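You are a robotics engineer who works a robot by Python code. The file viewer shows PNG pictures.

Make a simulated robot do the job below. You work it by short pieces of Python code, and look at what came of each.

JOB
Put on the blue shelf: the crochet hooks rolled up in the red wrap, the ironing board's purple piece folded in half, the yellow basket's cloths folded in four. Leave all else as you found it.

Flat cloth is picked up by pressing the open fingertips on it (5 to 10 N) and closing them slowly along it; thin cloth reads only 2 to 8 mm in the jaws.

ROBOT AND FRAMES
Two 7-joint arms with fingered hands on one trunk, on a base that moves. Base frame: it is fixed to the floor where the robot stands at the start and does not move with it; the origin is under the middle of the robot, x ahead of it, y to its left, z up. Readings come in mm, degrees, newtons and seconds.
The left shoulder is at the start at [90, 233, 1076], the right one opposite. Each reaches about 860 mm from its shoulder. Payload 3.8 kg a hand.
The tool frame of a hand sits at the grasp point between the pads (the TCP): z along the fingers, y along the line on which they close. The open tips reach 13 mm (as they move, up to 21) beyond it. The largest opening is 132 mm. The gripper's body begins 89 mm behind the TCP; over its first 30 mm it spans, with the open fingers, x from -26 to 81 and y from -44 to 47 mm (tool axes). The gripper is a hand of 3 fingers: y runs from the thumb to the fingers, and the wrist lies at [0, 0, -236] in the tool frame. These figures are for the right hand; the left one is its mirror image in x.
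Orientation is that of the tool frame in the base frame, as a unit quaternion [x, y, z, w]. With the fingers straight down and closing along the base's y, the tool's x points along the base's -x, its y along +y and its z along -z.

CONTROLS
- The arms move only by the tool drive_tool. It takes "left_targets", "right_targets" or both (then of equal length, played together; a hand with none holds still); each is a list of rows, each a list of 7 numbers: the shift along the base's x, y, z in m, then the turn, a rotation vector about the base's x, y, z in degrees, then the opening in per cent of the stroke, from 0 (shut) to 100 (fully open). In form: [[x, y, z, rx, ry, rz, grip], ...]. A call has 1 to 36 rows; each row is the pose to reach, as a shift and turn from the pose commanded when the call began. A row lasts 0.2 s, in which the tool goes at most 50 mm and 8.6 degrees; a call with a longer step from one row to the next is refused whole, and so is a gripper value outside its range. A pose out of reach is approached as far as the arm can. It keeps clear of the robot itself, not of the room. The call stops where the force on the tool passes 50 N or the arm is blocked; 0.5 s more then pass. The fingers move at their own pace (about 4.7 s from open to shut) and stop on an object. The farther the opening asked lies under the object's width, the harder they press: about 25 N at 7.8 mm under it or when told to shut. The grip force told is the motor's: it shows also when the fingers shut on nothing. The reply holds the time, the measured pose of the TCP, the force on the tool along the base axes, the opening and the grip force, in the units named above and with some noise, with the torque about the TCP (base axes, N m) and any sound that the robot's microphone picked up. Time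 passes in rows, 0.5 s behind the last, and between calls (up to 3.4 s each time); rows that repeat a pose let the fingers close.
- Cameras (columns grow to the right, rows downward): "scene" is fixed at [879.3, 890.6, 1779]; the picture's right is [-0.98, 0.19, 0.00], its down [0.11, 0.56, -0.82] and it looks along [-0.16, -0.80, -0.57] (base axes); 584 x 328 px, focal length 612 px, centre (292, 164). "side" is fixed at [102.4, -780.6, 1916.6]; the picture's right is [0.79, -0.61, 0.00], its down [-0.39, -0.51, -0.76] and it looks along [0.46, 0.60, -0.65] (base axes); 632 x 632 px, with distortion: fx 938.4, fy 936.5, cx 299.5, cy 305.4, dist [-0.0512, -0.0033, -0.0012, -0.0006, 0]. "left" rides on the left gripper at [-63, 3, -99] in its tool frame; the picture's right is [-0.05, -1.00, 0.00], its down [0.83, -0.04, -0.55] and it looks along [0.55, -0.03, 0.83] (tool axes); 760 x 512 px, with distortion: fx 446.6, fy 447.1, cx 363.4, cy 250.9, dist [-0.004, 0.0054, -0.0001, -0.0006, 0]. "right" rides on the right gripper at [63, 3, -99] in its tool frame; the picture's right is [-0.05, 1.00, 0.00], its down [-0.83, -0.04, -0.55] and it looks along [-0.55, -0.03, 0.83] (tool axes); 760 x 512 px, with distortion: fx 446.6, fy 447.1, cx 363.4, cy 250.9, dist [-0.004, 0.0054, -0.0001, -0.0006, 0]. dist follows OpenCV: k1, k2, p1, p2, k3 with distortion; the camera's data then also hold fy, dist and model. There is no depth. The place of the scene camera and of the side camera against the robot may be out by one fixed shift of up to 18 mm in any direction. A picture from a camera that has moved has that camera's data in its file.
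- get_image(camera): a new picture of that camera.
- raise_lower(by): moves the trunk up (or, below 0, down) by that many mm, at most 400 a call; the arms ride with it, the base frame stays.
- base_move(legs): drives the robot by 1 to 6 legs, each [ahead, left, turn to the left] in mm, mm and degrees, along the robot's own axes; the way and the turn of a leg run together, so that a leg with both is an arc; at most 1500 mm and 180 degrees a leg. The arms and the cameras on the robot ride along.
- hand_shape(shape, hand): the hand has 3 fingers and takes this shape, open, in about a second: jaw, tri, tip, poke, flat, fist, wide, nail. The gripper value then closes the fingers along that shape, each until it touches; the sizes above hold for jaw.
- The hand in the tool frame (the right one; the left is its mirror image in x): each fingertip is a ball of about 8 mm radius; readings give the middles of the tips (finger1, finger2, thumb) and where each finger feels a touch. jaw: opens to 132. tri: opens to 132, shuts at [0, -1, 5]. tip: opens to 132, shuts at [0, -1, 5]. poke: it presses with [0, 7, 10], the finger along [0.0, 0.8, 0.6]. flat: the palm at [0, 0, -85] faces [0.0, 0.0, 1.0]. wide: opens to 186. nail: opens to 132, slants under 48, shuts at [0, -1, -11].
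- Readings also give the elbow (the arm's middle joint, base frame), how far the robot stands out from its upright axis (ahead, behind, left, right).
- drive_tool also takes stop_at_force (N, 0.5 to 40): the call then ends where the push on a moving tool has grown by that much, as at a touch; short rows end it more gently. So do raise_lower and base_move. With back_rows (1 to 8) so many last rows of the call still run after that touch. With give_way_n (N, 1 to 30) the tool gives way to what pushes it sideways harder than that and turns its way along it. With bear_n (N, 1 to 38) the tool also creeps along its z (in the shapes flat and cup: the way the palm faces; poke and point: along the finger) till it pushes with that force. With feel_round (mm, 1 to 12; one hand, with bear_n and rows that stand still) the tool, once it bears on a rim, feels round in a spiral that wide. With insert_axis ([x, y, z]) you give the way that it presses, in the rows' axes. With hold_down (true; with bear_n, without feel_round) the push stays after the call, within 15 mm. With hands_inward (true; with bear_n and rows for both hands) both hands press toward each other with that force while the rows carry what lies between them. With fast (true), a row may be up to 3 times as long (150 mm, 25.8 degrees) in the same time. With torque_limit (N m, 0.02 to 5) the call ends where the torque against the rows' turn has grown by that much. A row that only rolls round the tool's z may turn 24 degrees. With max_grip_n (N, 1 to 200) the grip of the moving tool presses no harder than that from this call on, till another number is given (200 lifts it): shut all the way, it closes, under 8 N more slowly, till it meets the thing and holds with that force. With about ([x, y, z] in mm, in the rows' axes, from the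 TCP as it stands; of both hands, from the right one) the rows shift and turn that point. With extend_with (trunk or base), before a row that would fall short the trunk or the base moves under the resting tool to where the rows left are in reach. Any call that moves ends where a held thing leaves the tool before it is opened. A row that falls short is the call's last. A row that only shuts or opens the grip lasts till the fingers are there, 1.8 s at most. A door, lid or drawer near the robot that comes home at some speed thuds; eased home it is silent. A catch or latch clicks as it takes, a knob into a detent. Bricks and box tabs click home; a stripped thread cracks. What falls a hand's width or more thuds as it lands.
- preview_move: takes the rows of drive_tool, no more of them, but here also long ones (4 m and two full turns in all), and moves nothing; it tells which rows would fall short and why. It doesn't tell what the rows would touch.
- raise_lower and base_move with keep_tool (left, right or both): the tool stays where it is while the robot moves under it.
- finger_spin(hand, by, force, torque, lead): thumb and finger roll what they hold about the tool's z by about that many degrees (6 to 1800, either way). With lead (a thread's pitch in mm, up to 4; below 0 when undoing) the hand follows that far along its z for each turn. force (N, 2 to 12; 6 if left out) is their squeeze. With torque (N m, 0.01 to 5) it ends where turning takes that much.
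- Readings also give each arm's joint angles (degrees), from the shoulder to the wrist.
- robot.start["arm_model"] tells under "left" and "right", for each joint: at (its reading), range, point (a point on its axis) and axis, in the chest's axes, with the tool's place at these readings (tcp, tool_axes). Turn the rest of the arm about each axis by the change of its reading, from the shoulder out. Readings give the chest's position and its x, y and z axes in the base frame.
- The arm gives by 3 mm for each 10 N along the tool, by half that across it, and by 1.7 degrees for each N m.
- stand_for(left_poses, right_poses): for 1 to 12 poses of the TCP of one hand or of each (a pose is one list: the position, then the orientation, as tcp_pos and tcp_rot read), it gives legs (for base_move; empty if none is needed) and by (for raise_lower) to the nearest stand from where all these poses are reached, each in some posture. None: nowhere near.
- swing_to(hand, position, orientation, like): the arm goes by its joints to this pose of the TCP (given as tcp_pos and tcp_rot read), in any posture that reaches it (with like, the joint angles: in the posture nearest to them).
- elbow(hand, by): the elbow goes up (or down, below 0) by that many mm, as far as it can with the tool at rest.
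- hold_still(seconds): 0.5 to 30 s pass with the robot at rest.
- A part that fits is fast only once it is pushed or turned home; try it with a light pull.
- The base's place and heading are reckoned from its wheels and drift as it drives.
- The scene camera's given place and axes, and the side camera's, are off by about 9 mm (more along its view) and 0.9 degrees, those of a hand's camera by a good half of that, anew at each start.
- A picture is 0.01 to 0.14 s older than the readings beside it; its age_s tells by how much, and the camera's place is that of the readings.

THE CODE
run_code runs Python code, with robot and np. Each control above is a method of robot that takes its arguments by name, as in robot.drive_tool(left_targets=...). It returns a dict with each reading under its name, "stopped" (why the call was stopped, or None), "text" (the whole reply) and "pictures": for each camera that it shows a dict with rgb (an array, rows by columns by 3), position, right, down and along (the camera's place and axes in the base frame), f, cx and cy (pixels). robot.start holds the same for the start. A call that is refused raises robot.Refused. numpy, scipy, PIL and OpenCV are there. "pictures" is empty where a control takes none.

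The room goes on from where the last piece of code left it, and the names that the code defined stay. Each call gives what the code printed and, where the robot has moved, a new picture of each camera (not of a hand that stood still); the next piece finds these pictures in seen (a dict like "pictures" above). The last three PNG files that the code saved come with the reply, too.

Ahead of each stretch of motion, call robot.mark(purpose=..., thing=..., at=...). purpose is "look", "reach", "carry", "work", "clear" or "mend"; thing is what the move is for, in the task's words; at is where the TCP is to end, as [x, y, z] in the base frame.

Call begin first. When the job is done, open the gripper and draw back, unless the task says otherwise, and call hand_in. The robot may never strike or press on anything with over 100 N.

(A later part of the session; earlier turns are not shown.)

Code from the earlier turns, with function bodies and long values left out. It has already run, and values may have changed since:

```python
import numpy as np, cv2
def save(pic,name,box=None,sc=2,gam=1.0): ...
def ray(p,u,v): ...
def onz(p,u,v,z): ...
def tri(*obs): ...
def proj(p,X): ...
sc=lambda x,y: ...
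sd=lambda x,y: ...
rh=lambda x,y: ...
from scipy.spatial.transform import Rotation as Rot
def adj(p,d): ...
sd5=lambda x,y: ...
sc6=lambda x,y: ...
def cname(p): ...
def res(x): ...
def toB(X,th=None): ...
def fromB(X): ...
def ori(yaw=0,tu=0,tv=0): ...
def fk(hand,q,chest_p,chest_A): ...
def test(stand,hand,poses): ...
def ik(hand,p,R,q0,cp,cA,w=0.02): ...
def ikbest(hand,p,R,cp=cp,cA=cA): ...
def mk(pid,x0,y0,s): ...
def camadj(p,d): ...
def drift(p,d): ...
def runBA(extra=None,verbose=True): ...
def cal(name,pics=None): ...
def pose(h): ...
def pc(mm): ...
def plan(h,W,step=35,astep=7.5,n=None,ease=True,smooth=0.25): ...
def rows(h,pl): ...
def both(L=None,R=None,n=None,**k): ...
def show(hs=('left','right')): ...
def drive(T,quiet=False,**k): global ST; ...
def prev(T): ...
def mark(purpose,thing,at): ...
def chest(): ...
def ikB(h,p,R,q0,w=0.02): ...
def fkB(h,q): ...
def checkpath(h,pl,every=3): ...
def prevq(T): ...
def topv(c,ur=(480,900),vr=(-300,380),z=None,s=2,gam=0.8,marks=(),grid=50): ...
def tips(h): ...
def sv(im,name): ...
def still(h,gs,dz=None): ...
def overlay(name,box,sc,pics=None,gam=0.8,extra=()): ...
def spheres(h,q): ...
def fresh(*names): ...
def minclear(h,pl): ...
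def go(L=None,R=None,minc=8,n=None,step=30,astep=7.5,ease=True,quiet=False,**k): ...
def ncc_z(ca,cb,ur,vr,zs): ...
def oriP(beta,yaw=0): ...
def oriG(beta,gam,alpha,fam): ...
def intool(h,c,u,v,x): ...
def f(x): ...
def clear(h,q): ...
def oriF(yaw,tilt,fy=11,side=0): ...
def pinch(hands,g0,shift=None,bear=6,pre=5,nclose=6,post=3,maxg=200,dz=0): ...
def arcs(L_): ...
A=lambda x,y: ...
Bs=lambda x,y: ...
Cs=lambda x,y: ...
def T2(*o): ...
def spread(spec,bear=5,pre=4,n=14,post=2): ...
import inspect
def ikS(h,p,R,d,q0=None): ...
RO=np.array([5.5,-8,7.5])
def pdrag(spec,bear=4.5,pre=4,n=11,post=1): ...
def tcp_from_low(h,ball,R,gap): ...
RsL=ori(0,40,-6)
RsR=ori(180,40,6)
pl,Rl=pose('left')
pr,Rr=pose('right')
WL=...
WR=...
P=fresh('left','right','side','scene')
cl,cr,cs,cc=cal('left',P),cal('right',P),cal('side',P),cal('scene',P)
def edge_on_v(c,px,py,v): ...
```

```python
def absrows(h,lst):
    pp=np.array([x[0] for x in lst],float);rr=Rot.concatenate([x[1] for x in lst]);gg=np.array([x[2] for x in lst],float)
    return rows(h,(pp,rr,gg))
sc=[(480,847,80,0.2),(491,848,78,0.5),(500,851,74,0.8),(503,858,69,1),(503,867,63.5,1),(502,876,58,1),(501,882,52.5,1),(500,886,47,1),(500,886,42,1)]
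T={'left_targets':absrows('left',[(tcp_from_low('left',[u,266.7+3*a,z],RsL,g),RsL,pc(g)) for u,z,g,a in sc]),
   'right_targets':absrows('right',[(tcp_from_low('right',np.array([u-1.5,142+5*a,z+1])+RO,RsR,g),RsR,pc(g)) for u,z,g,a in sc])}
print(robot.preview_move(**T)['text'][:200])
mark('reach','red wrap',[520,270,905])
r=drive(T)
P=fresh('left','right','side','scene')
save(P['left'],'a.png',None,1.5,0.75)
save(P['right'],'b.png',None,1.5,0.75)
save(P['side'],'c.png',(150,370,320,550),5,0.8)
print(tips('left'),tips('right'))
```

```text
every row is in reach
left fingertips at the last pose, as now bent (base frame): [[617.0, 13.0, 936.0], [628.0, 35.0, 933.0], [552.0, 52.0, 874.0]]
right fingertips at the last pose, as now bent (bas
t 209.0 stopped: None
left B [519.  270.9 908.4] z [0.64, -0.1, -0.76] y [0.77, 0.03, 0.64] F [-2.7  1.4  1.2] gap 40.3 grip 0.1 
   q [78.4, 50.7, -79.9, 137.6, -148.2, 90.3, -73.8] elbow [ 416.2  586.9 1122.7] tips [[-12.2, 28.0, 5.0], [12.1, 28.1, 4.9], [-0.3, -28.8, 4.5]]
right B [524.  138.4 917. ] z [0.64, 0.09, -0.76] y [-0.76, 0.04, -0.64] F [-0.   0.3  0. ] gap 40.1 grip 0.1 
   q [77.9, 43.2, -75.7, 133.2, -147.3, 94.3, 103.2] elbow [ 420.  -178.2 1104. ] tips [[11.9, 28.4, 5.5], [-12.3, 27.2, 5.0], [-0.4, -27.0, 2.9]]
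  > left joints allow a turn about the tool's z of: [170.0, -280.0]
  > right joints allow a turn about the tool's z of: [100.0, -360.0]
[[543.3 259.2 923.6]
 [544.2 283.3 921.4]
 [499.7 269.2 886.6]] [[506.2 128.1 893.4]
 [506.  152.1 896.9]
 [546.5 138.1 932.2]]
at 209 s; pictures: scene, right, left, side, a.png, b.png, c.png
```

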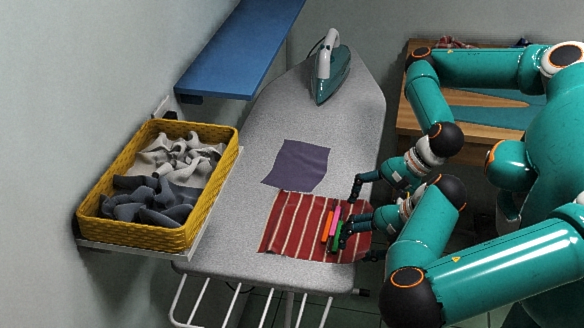

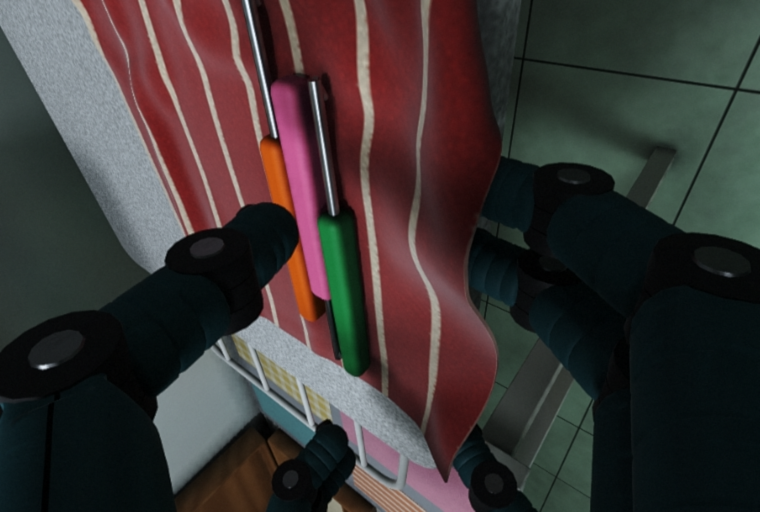

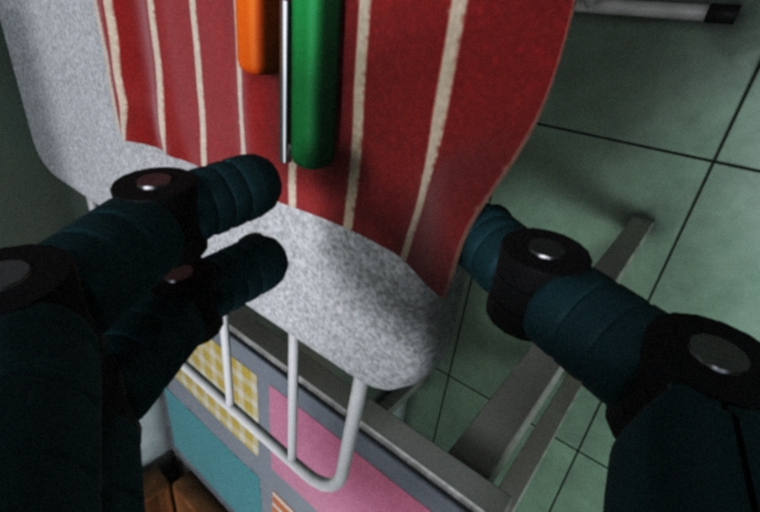

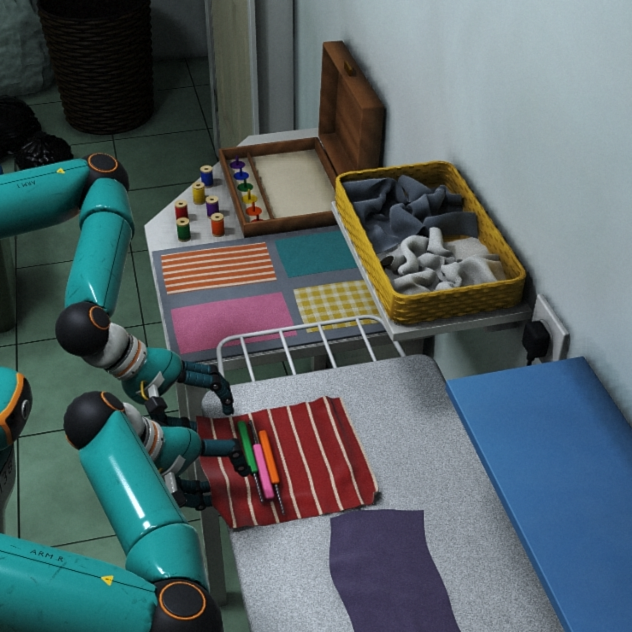

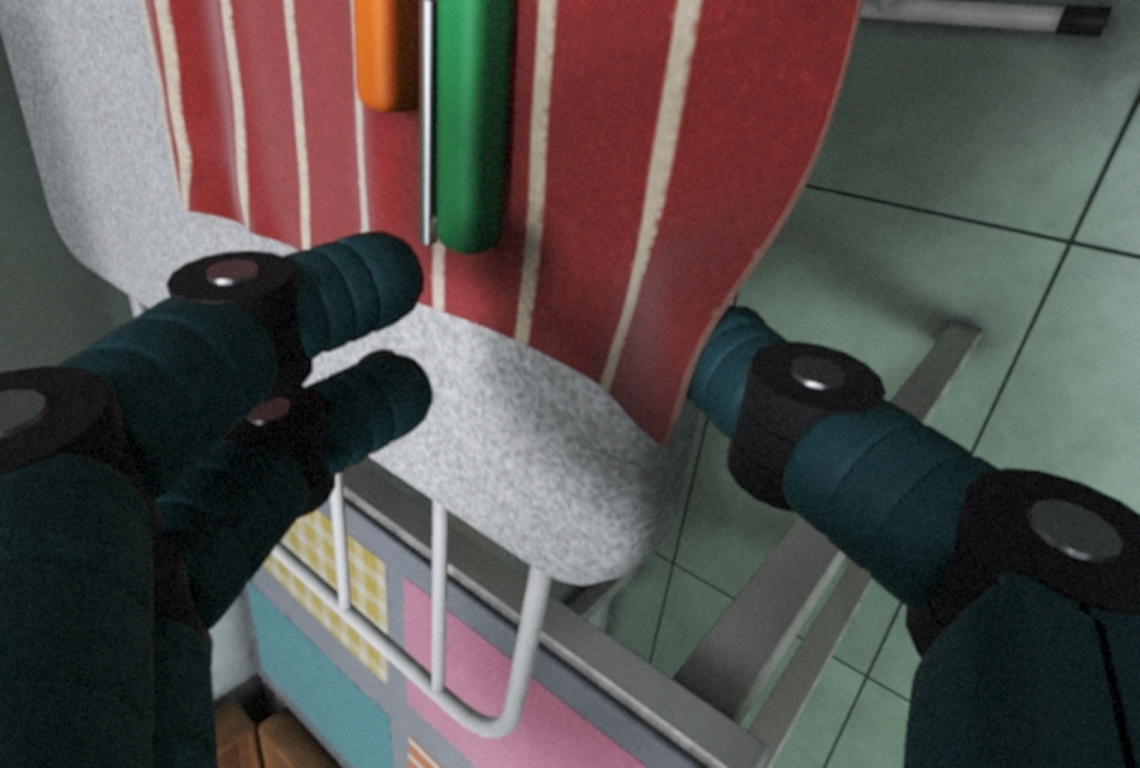

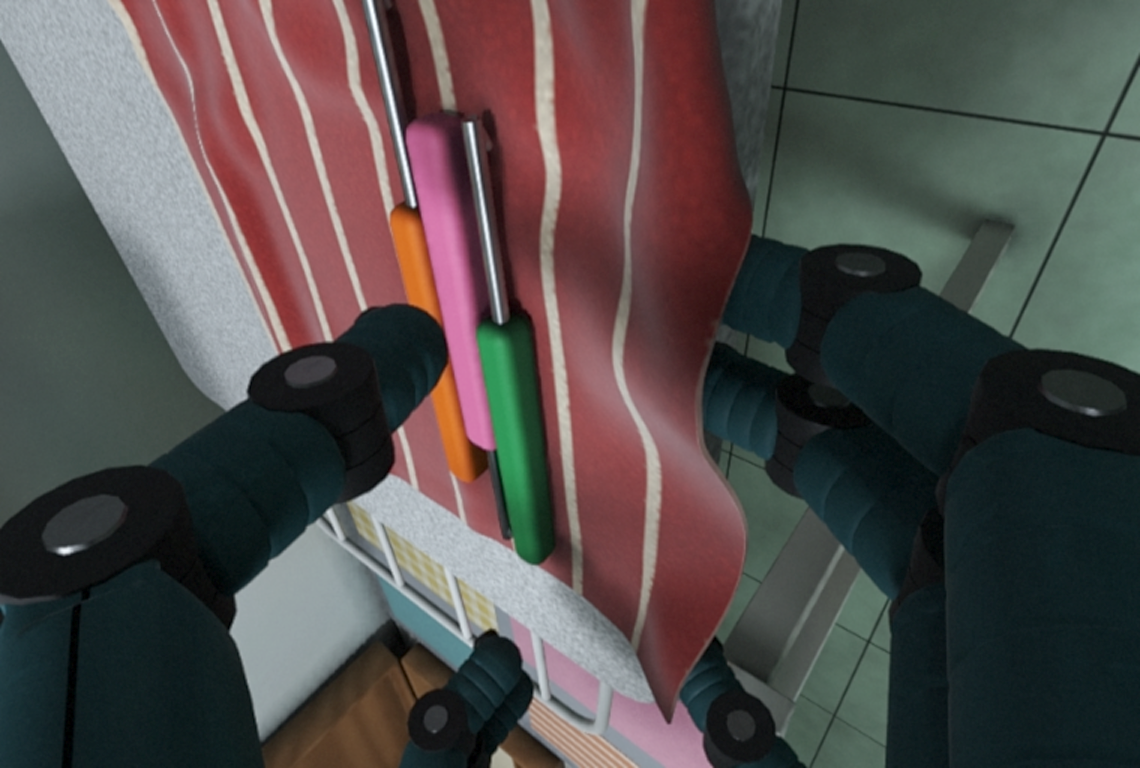

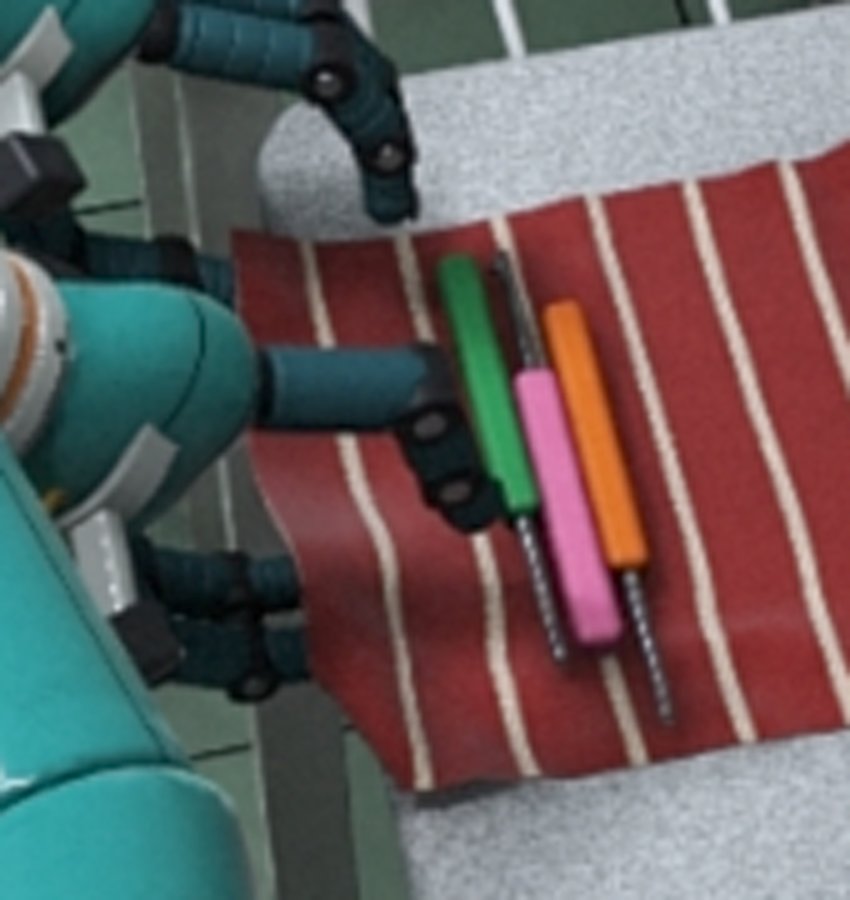

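```python
sc=[(503,887,36),(506,888,30.5),(508.5,888.5,25),(509,889,19.5),(509,889,14),(509,889,8.5),(509,889,3.5),(509,889,0),(509,889,0)]
T={'left_targets':absrows('left',[(tcp_from_low('left',[u,269.5,z],RsL,max(g,2)),RsL,pc(g)) for u,z,g in sc]),
   'right_targets':absrows('right',[(tcp_from_low('right',np.array([u,148,z+1])+RO,RsR,max(g,2)),RsR,pc(g)) for u,z,g in sc])}
mark('reach','red wrap',[514,270,898])
r=drive(T)
P=fresh('left','right','side','scene')
save(P['left'],'a.png',None,1.5,0.75)
save(P['right'],'b.png',None,1.5,0.75)
save(P['side'],'c.png',(150,370,320,550),5,0.8)
print(tips('left'),tips('right'))
```

```text
t 212.4 stopped: None
left B [513.7 270.3 898.8] z [0.64, -0.1, -0.76] y [0.76, 0.03, 0.64] F [-2.3  0.7  1.3] gap 0.0 grip 25.2 
   q [77.2, 49.8, -81.4, 137.9, -151.0, 91.1, -72.9] elbow [ 416.3  584.4 1113.9] tips [[-12.4, 2.6, 5.8], [12.1, 4.0, 6.0], [-0.7, -5.1, 3.5]]
right B [518.6 138.7 906.7] z [0.64, 0.1, -0.76] y [-0.77, 0.04, -0.64] F [-0.3  1.3  0. ] gap 0.0 grip 25.2 
   q [76.4, 43.1, -76.6, 133.6, -149.3, 93.6, 103.4] elbow [ 416.7 -180.8 1095.9] tips [[11.8, 4.7, 6.1], [-12.5, 4.0, 5.7], [0.6, -4.9, 4.0]]
  > left joints allow a turn about the tool's z of: [170.0, -270.0]
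  > right joints allow a turn about the tool's z of: [100.0, -360.0]
[[518.9 257.5 897.2]
 [521.1 281.9 895.7]
 [512.  269.1 892.9]] [[519.3 127.8 897.8]
 [518.6 151.9 901.1]
 [524.9 138.4 906.7]]
at 212 s; pictures: scene, right, left, side, a.png, b.png, c.png
```

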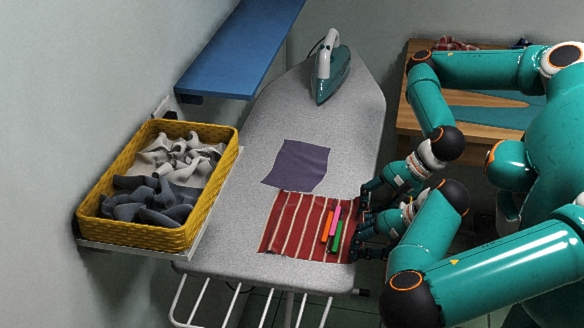

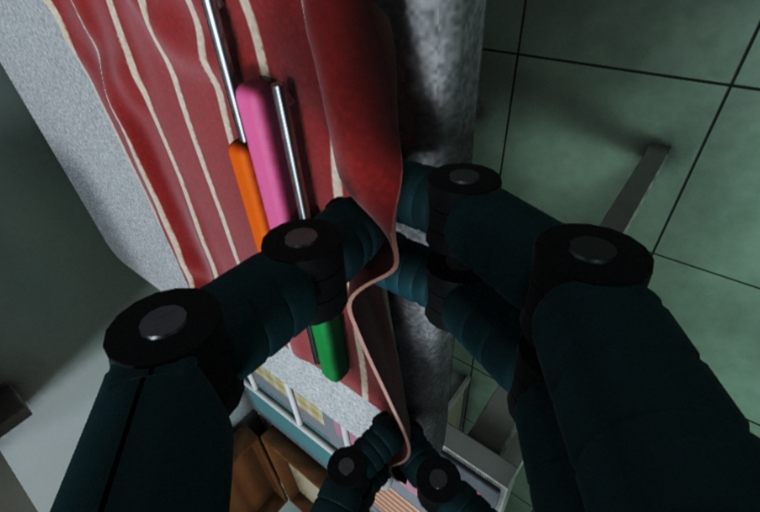

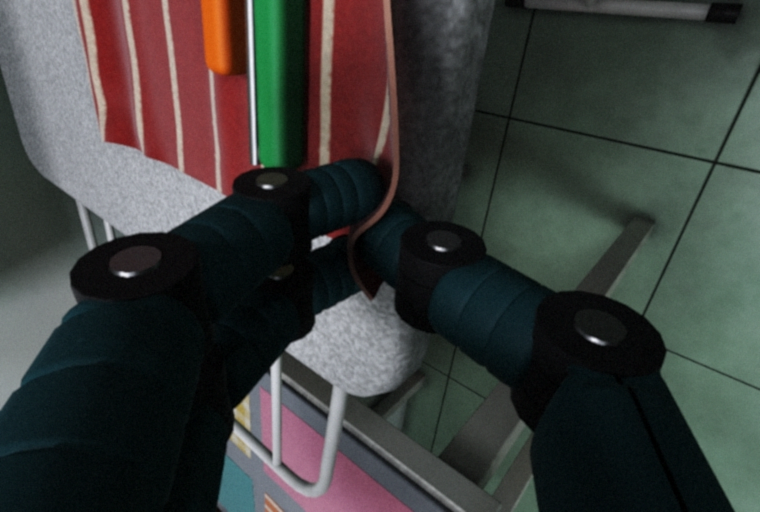

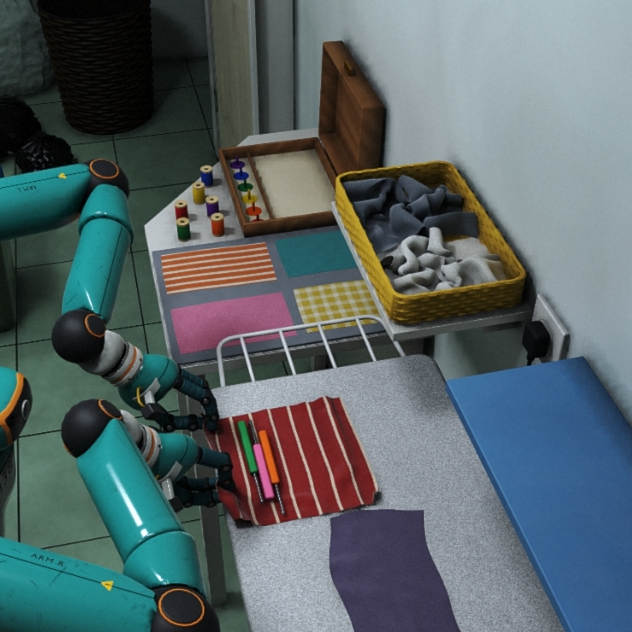

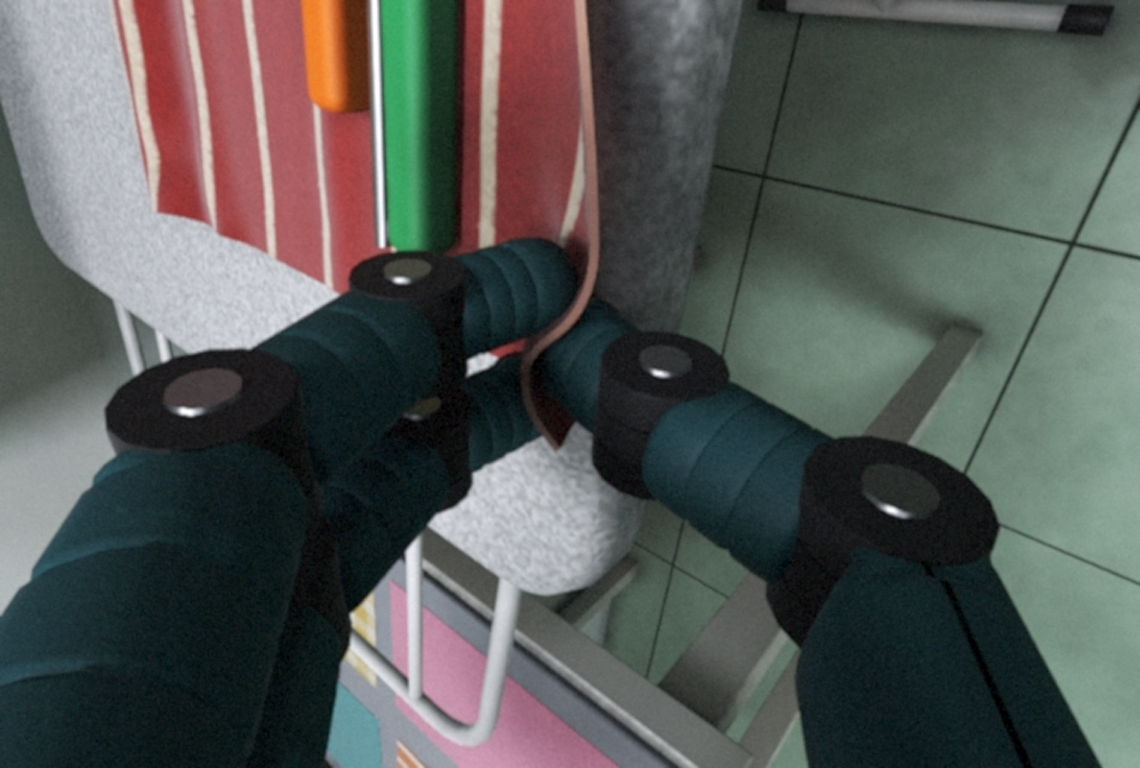

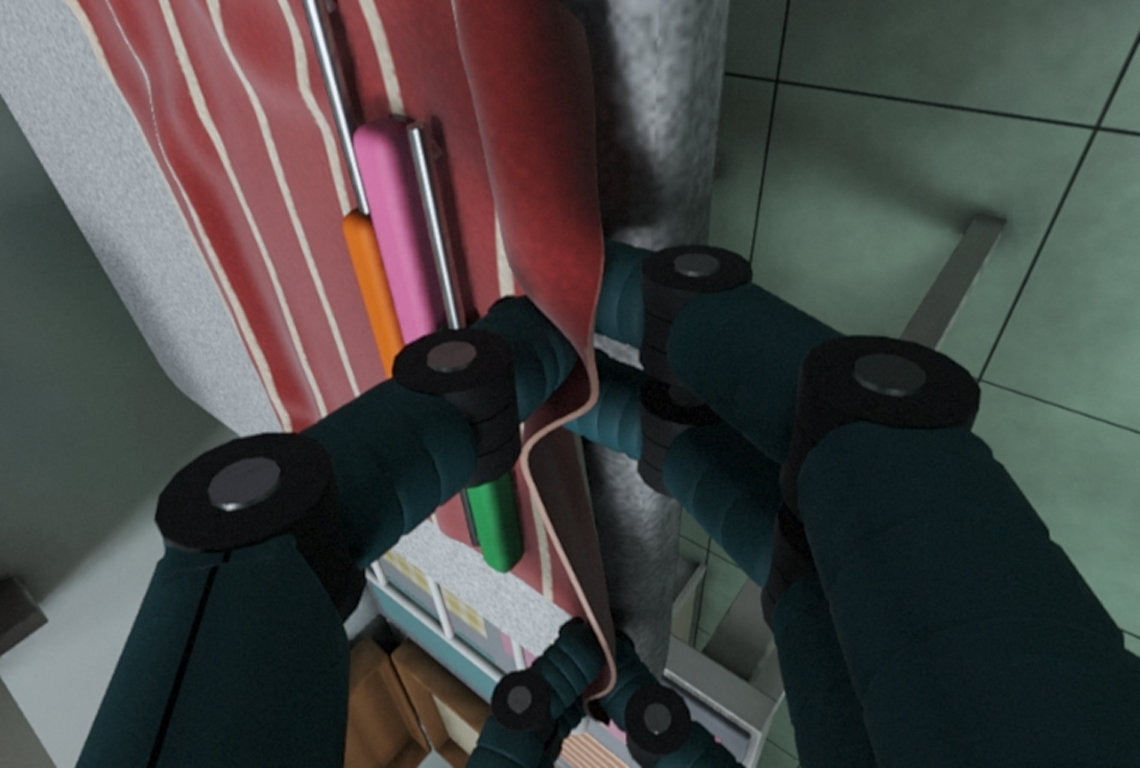

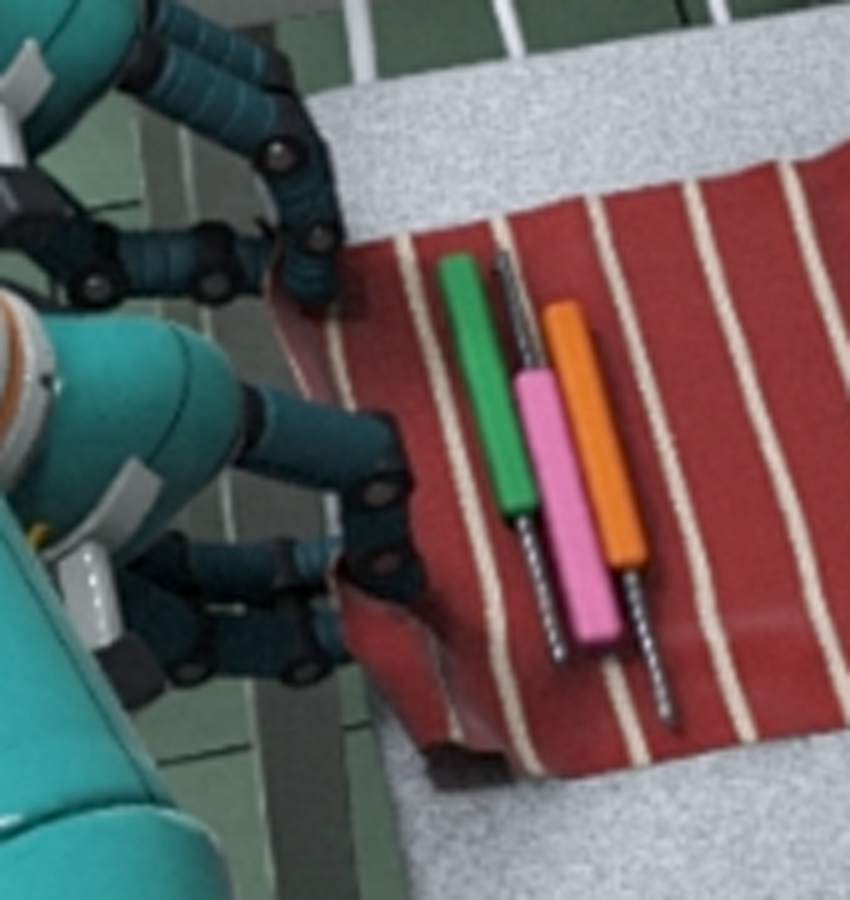

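```python
def arcW(path,vL,vR,yL=0,yR=180,lean=6,g=0,step=9):
    WL=[];WR=[]
    for x in path:
        u,z,t=x[:3];gg=x[3] if len(x)>3 else g
        RL=ori(yL,t,-lean);RR=ori(yR,t,lean)
        WL.append((np.array([u,vL,z])-RL.apply([0,0,5]),RL,pc(gg),step))
        WR.append((np.array([u,vR,z])+RO-RR.apply([0,0,5]),RR,pc(gg),step))
    return WL,WR
WL,WR=arcW([(526,909,30),(545,918,17),(566,916,4),(580,908,-7),(586,903,-11)],269.5,147.5)
mark('work','red wrap',[587,270,908])
r=go(L=WL,R=WR,step=9,astep=6)
P=fresh('left','right','side','scene')
save(P['left'],'a.png',None,1.5,0.75)
save(P['right'],'b.png',None,1.5,0.75)
save(P['scene'],'c.png',(250,170,400,290),6,0.8)
```

```text
left clear (93, 'fore', 'basket', 11) ikerr 0.0
right clear (120, 'fore', 'blue', 11) ikerr 0.0
t 215.3 stopped: None
left B [587.5 270.  907.7] z [-0.19, -0.1, -0.98] y [0.98, -0.0, -0.19] F [ 0.5 -1.3  0.3] gap 0.0 grip 24.8 
   q [86.5, 41.6, -68.6, 80.8, -83.5, 89.7, -122.6] elbow [ 447.   529.2 1146.9] tips [[-12.2, 4.0, 4.5], [12.1, 4.0, 6.0], [-0.7, -5.1, 3.5]]
right B [592.6 138.7 916.4] z [-0.19, 0.1, -0.98] y [-0.98, -0.01, 0.19] F [-0.6  1.3  0. ] gap 0.0 grip 25.5 
   q [86.4, 33.4, -63.0, 74.4, -88.1, 94.9, 57.1] elbow [ 447.8 -114.6 1134.1] tips [[11.8, 4.7, 6.1], [-11.6, 4.4, 4.8], [0.6, -4.9, 4.0]]
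  > left joints allow a turn about the tool's z of: [50.0, -300.0]
  > right joints allow a turn about the tool's z of: [110.0, -220.0]
at 215 s; pictures: scene, right, left, side, a.png, b.png, c.png
```

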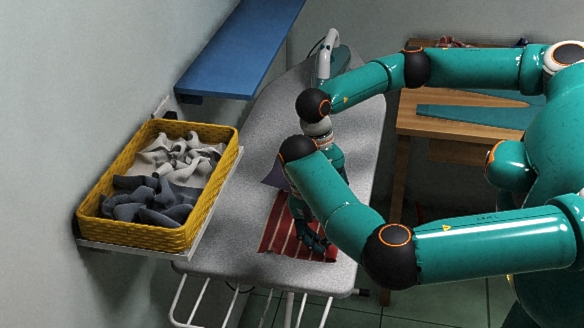

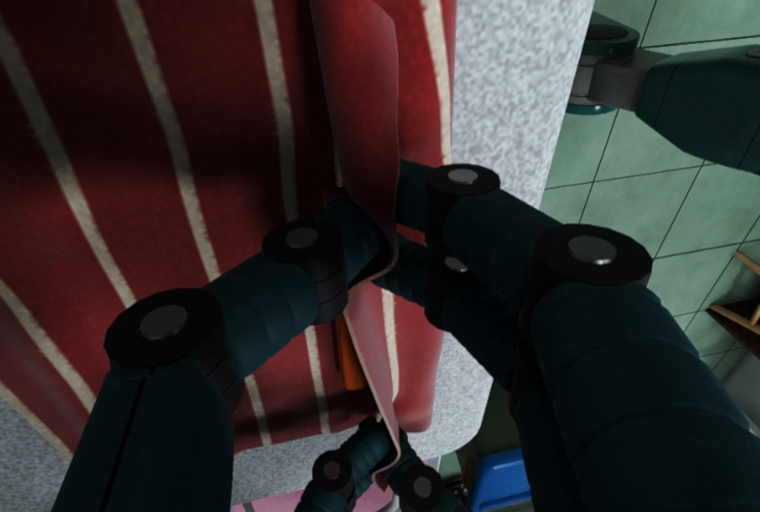

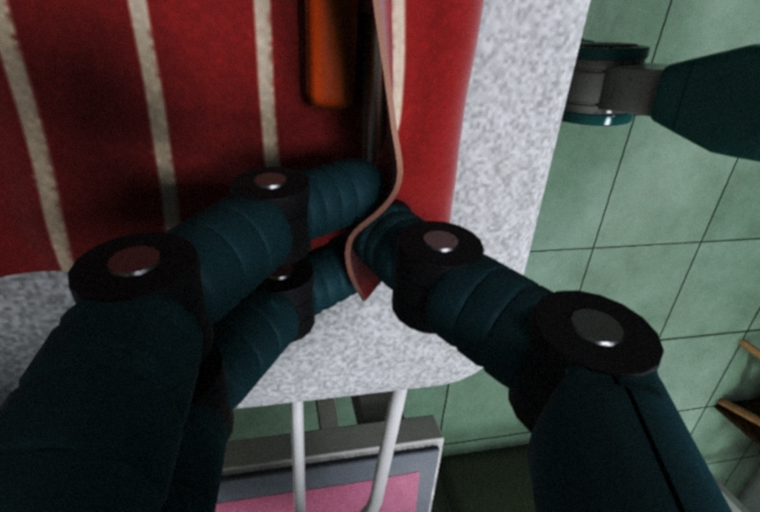

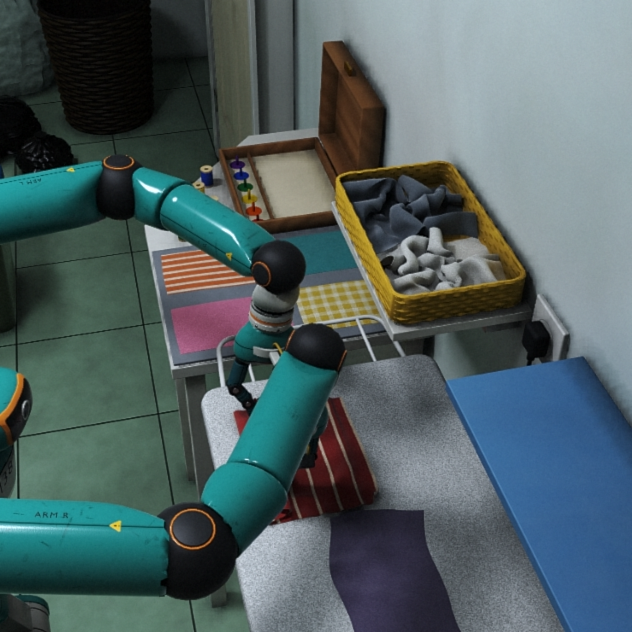

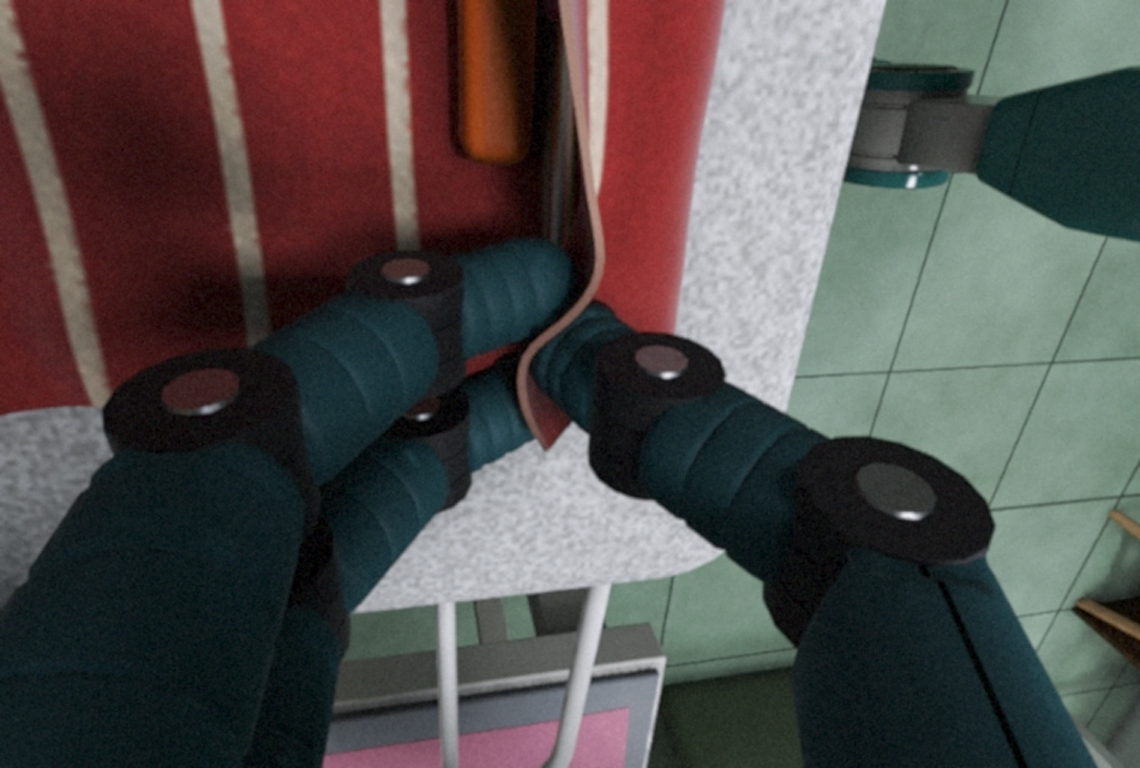

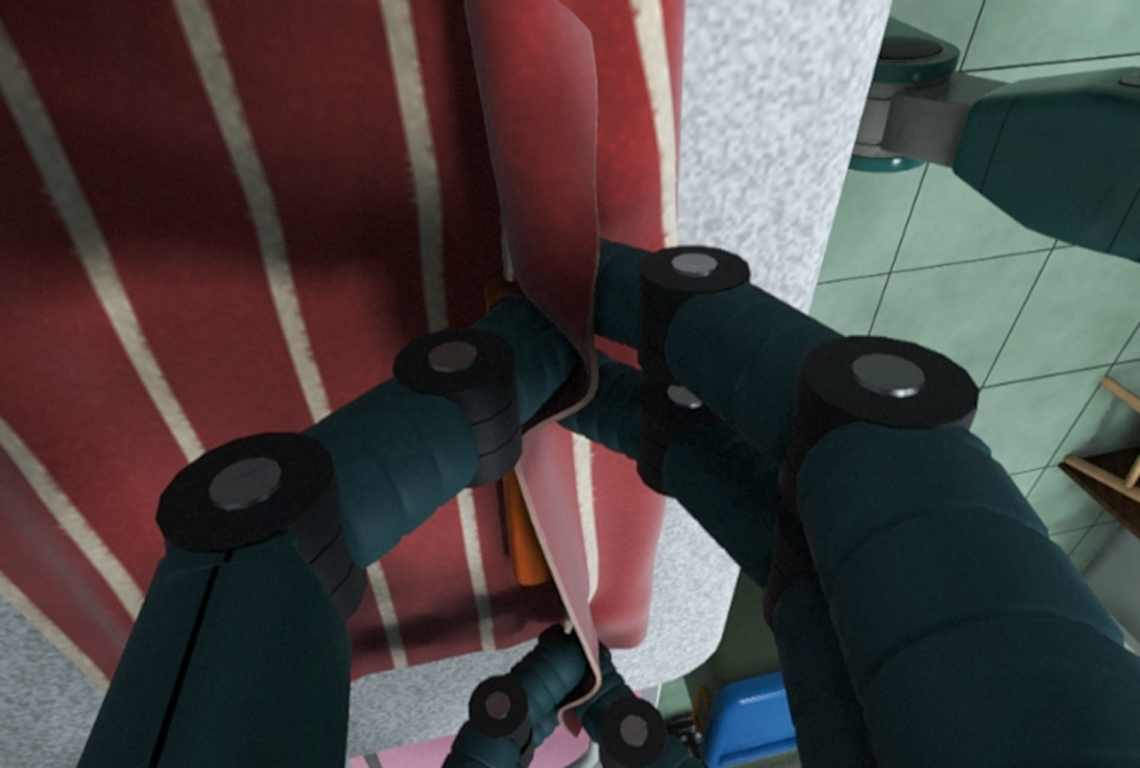

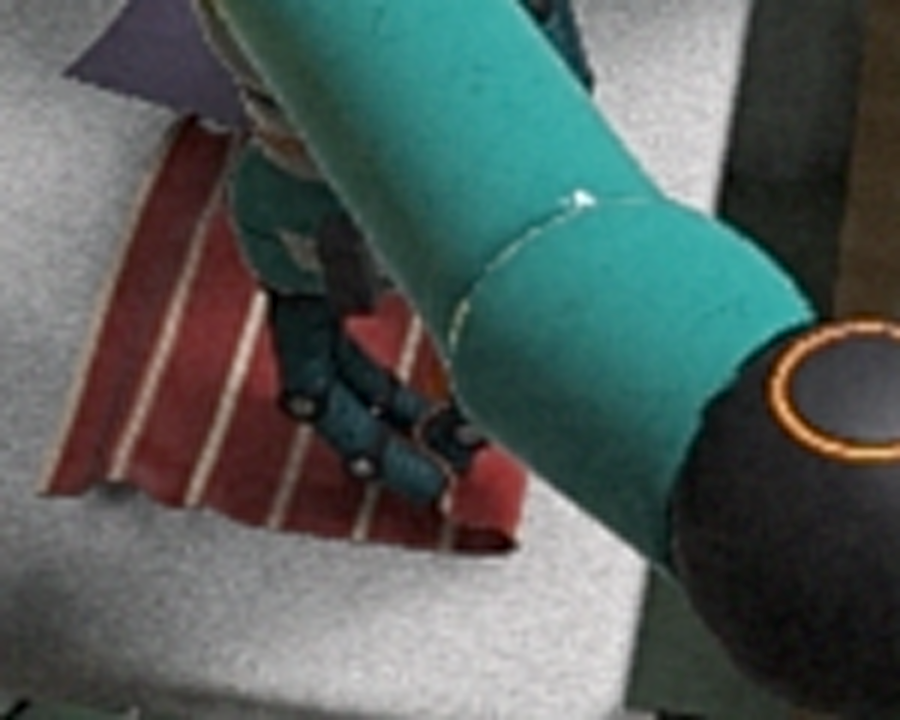

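```python
sc=[(581,903,6,-11),(581,902.5,12,-10),(584,901.5,17.5,-8),(589,900.5,23,-6),(595,900,28,-4),(600,898.5,33,-2),(602,897,38,0),(603,903,43,0),(603,914,48,0),(603,922,52,0)]
T={'left_targets':absrows('left',[(tcp_from_low('left',[u,269,z],ori(0,t,-6),g),ori(0,t,-6),pc(g)) for u,z,g,t in sc]),
   'right_targets':absrows('right',[(tcp_from_low('right',np.array([u,147.5,z+1])+RO,ori(180,t,6),g),ori(180,t,6),pc(g)) for u,z,g,t in sc])}
mark('clear','red wrap',[637,270,926])
r=drive(T)
P=fresh('left','right','side','scene')
save(P['scene'],'c.png',(250,170,400,290),6,0.8)
```

```text
t 217.7 stopped: None
left B [637.3 270.  926.2] z [-0.0, -0.1, -0.99] y [1.0, -0.0, -0.0] F [-0.4  0.2  0.1] gap 51.4 grip 0.0 
   q [89.2, 41.9, -68.7, 79.7, -90.5, 85.3, -123.7] elbow [ 449.6  525.8 1162.1] tips [[-11.7, 33.9, 5.5], [12.3, 34.1, 5.0], [-0.2, -35.2, 4.3]]
right B [643.5 139.6 934.1] z [-0.0, 0.11, -0.99] y [-1.0, -0.0, 0.0] F [-0.3  0.1  0.1] gap 50.4 grip 0.0 
   q [89.2, 33.9, -63.5, 72.9, -94.5, 89.6, 55.3] elbow [ 450.2 -112.4 1150. ] tips [[11.9, 33.4, 5.0], [-12.1, 32.7, 4.4], [0.3, -34.3, 3.7]]
  > left joints allow a turn about the tool's z of: [40.0, -290.0]
  > right joints allow a turn about the tool's z of: [120.0, -220.0]
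at 218 s; pictures: scene, right, left, side, c.png
```

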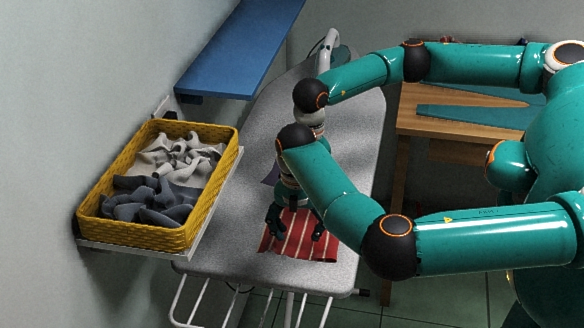

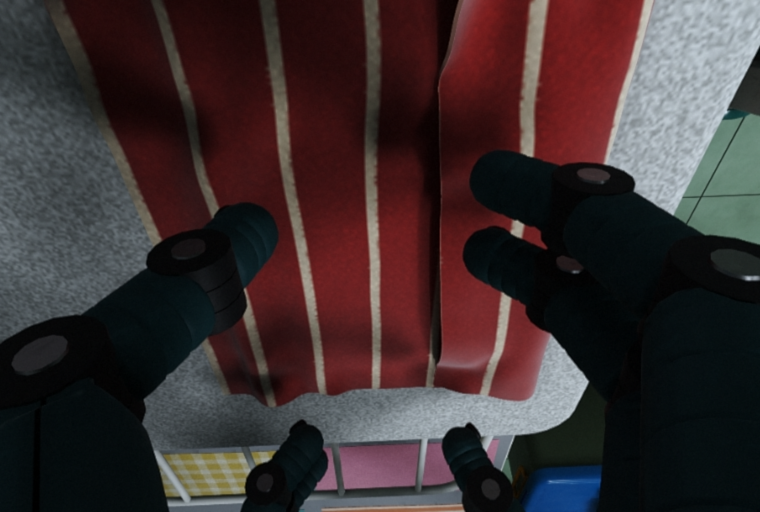

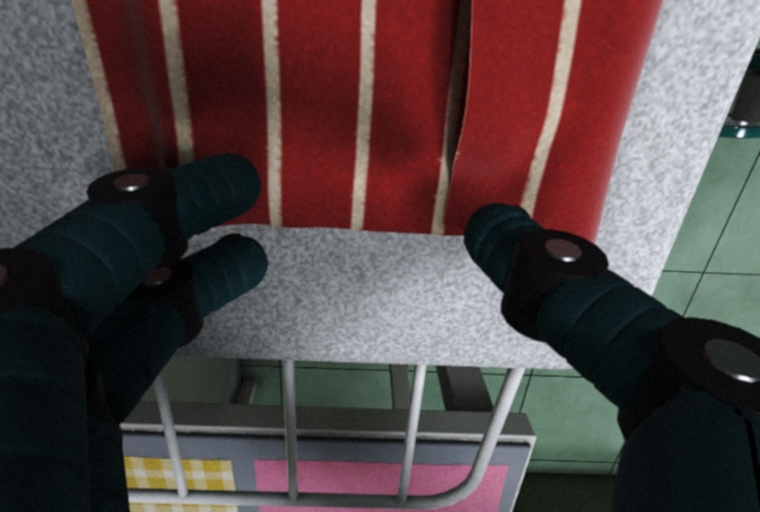

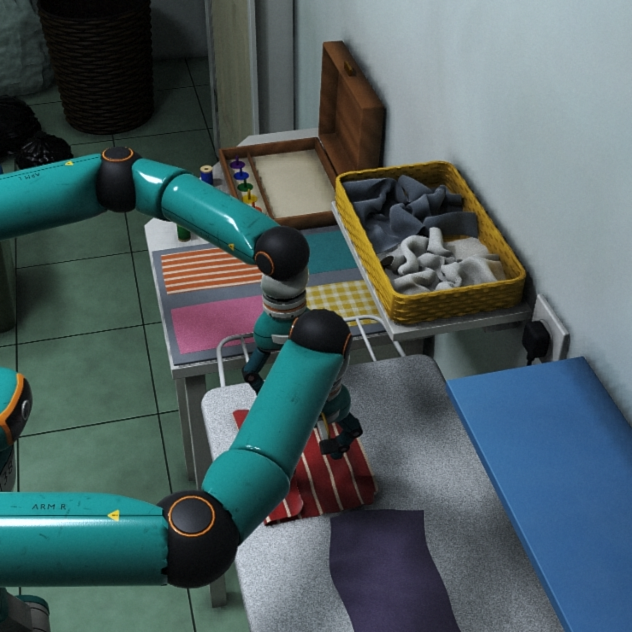

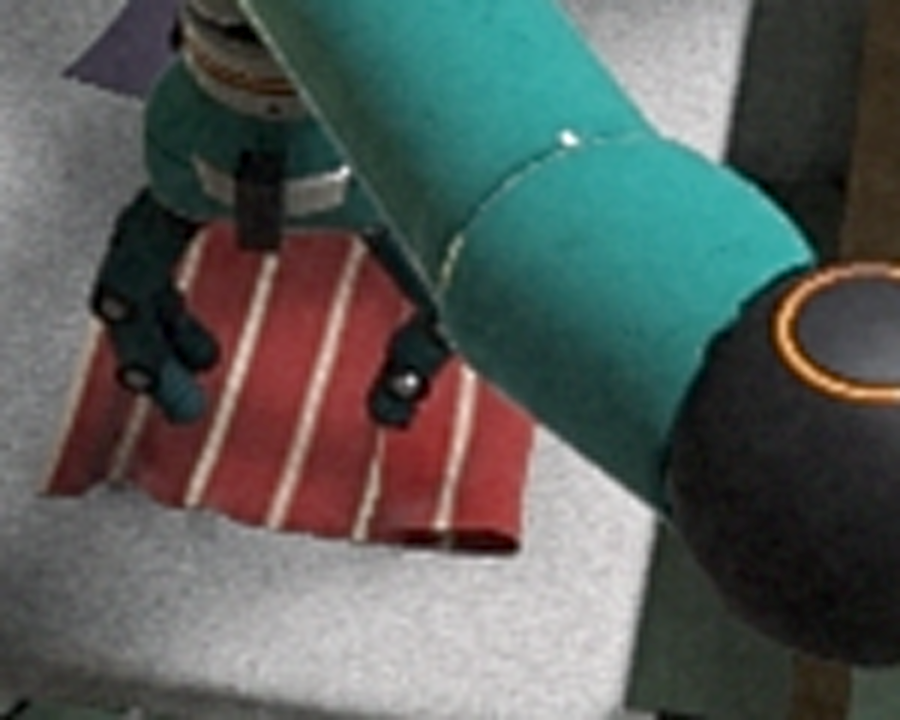

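```python
sv(np.hstack([topv(cal('left',P),ur=(500,760),vr=(60,320),s=2.5,z=886,grid=20),topv(cal('right',P),ur=(500,760),vr=(60,320),s=2.5,z=893,grid=20)]),'b.png')
save(P['side'],'c.png',(200,380,400,550),5,0.8)
cl,cr=cal('left',P),cal('right',P)
for a,b in (((445,234),(436,386)),((525,212),(485,396)),((355,229),(377,387))):
    X,e=tri((cl,*a),(cr,*b));print(toB(X).round(1),e)
```

```text
[609.3 290.1 885.4] [1.4, 1.4]
[588.8 273.1 903.2] [0.7, 0.7]
[642.1 290.1 884. ] [1.6, 1.6]
at 218 s; pictures: b.png, c.png
```

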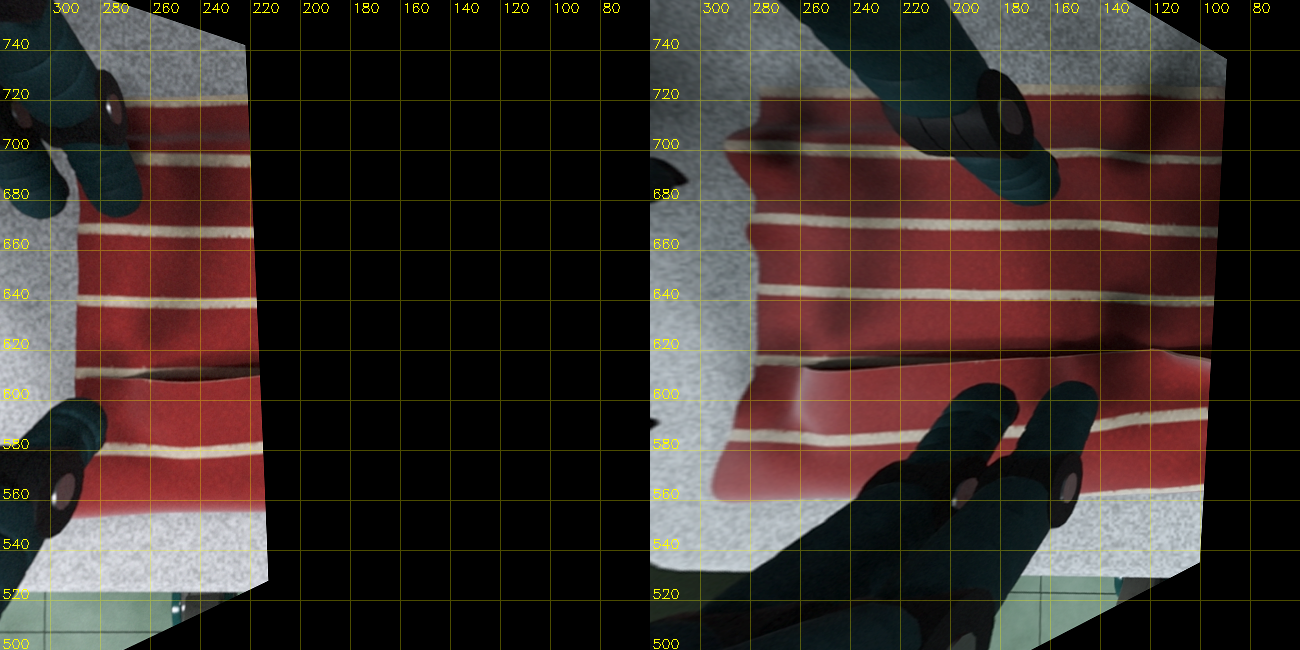

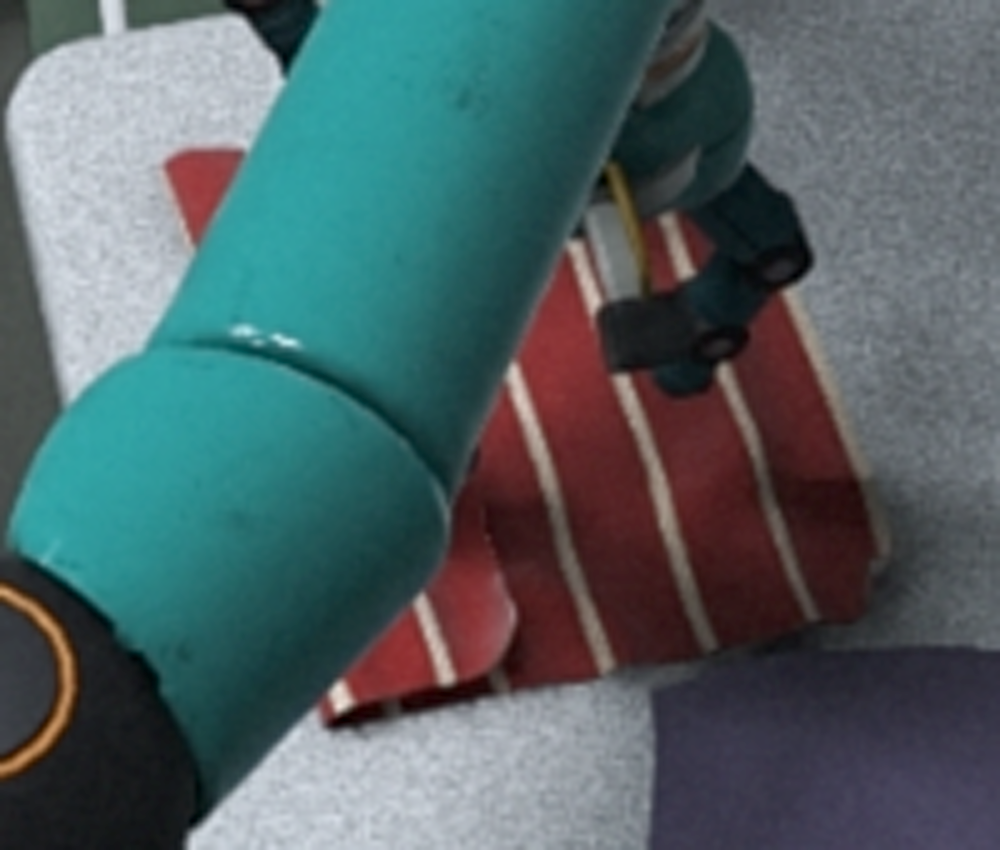

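```python
mark('work','red wrap',[577,170,893])
r=go(L=[([600,215,930],ori(0,0,-2),pc(50)),([575,172,913],ori(0),pc(48)),([576.5,171,902],ori(0),pc(48),6),([577,171,893],ori(0),pc(48),5)],
     R=[([650,80,940],ori(180,0,6),pc(44)),([655,28,940],ori(180,0,6),pc(38)),([655,27,940],ori(180,0,6),pc(36),0.3)],step=22)
P=fresh('left','right','side','scene')
save(P['left'],'a.png',None,1.5,0.75)
save(P['right'],'b.png',None,1.5,0.75)
```

```text
left clear (82, 'palm', 'bshelf', 0) ikerr 0.0
right clear (93, 'palm', 'blue', 5) ikerr 0.0
t 220.2 stopped: None
left B [577.4 170.6 892.7] z [0.0, 0.0, -1.0] y [1.0, -0.0, 0.0] F [ 0.1 -0.2  0.8] gap 48.6 grip 0.1 
   q [92.1, 27.7, -74.3, 81.7, -95.6, 86.6, -106.9] elbow [ 463.   445.7 1149.9] tips [[-11.7, 32.0, 4.7], [11.8, 31.9, 4.8], [0.0, -32.7, 4.3]]
right B [654.6  26.6 940.1] z [-0.0, 0.11, -0.99] y [-1.0, -0.0, 0.0] F [-0.3  0.3  0.2] gap 36.2 grip 0.1 
   q [84.9, 47.4, -61.3, 76.9, -92.0, 90.2, 45.4] elbow [ 425.4 -187.9 1155. ] tips [[12.6, 27.4, 5.1], [-11.9, 25.8, 4.5], [0.0, -27.3, 4.1]]
  > left joints allow a turn about the tool's z of: [60.0, -280.0]
  > right joints allow a turn about the tool's z of: [120.0, -210.0]
at 220 s; pictures: scene, right, left, side, a.png, b.png
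```

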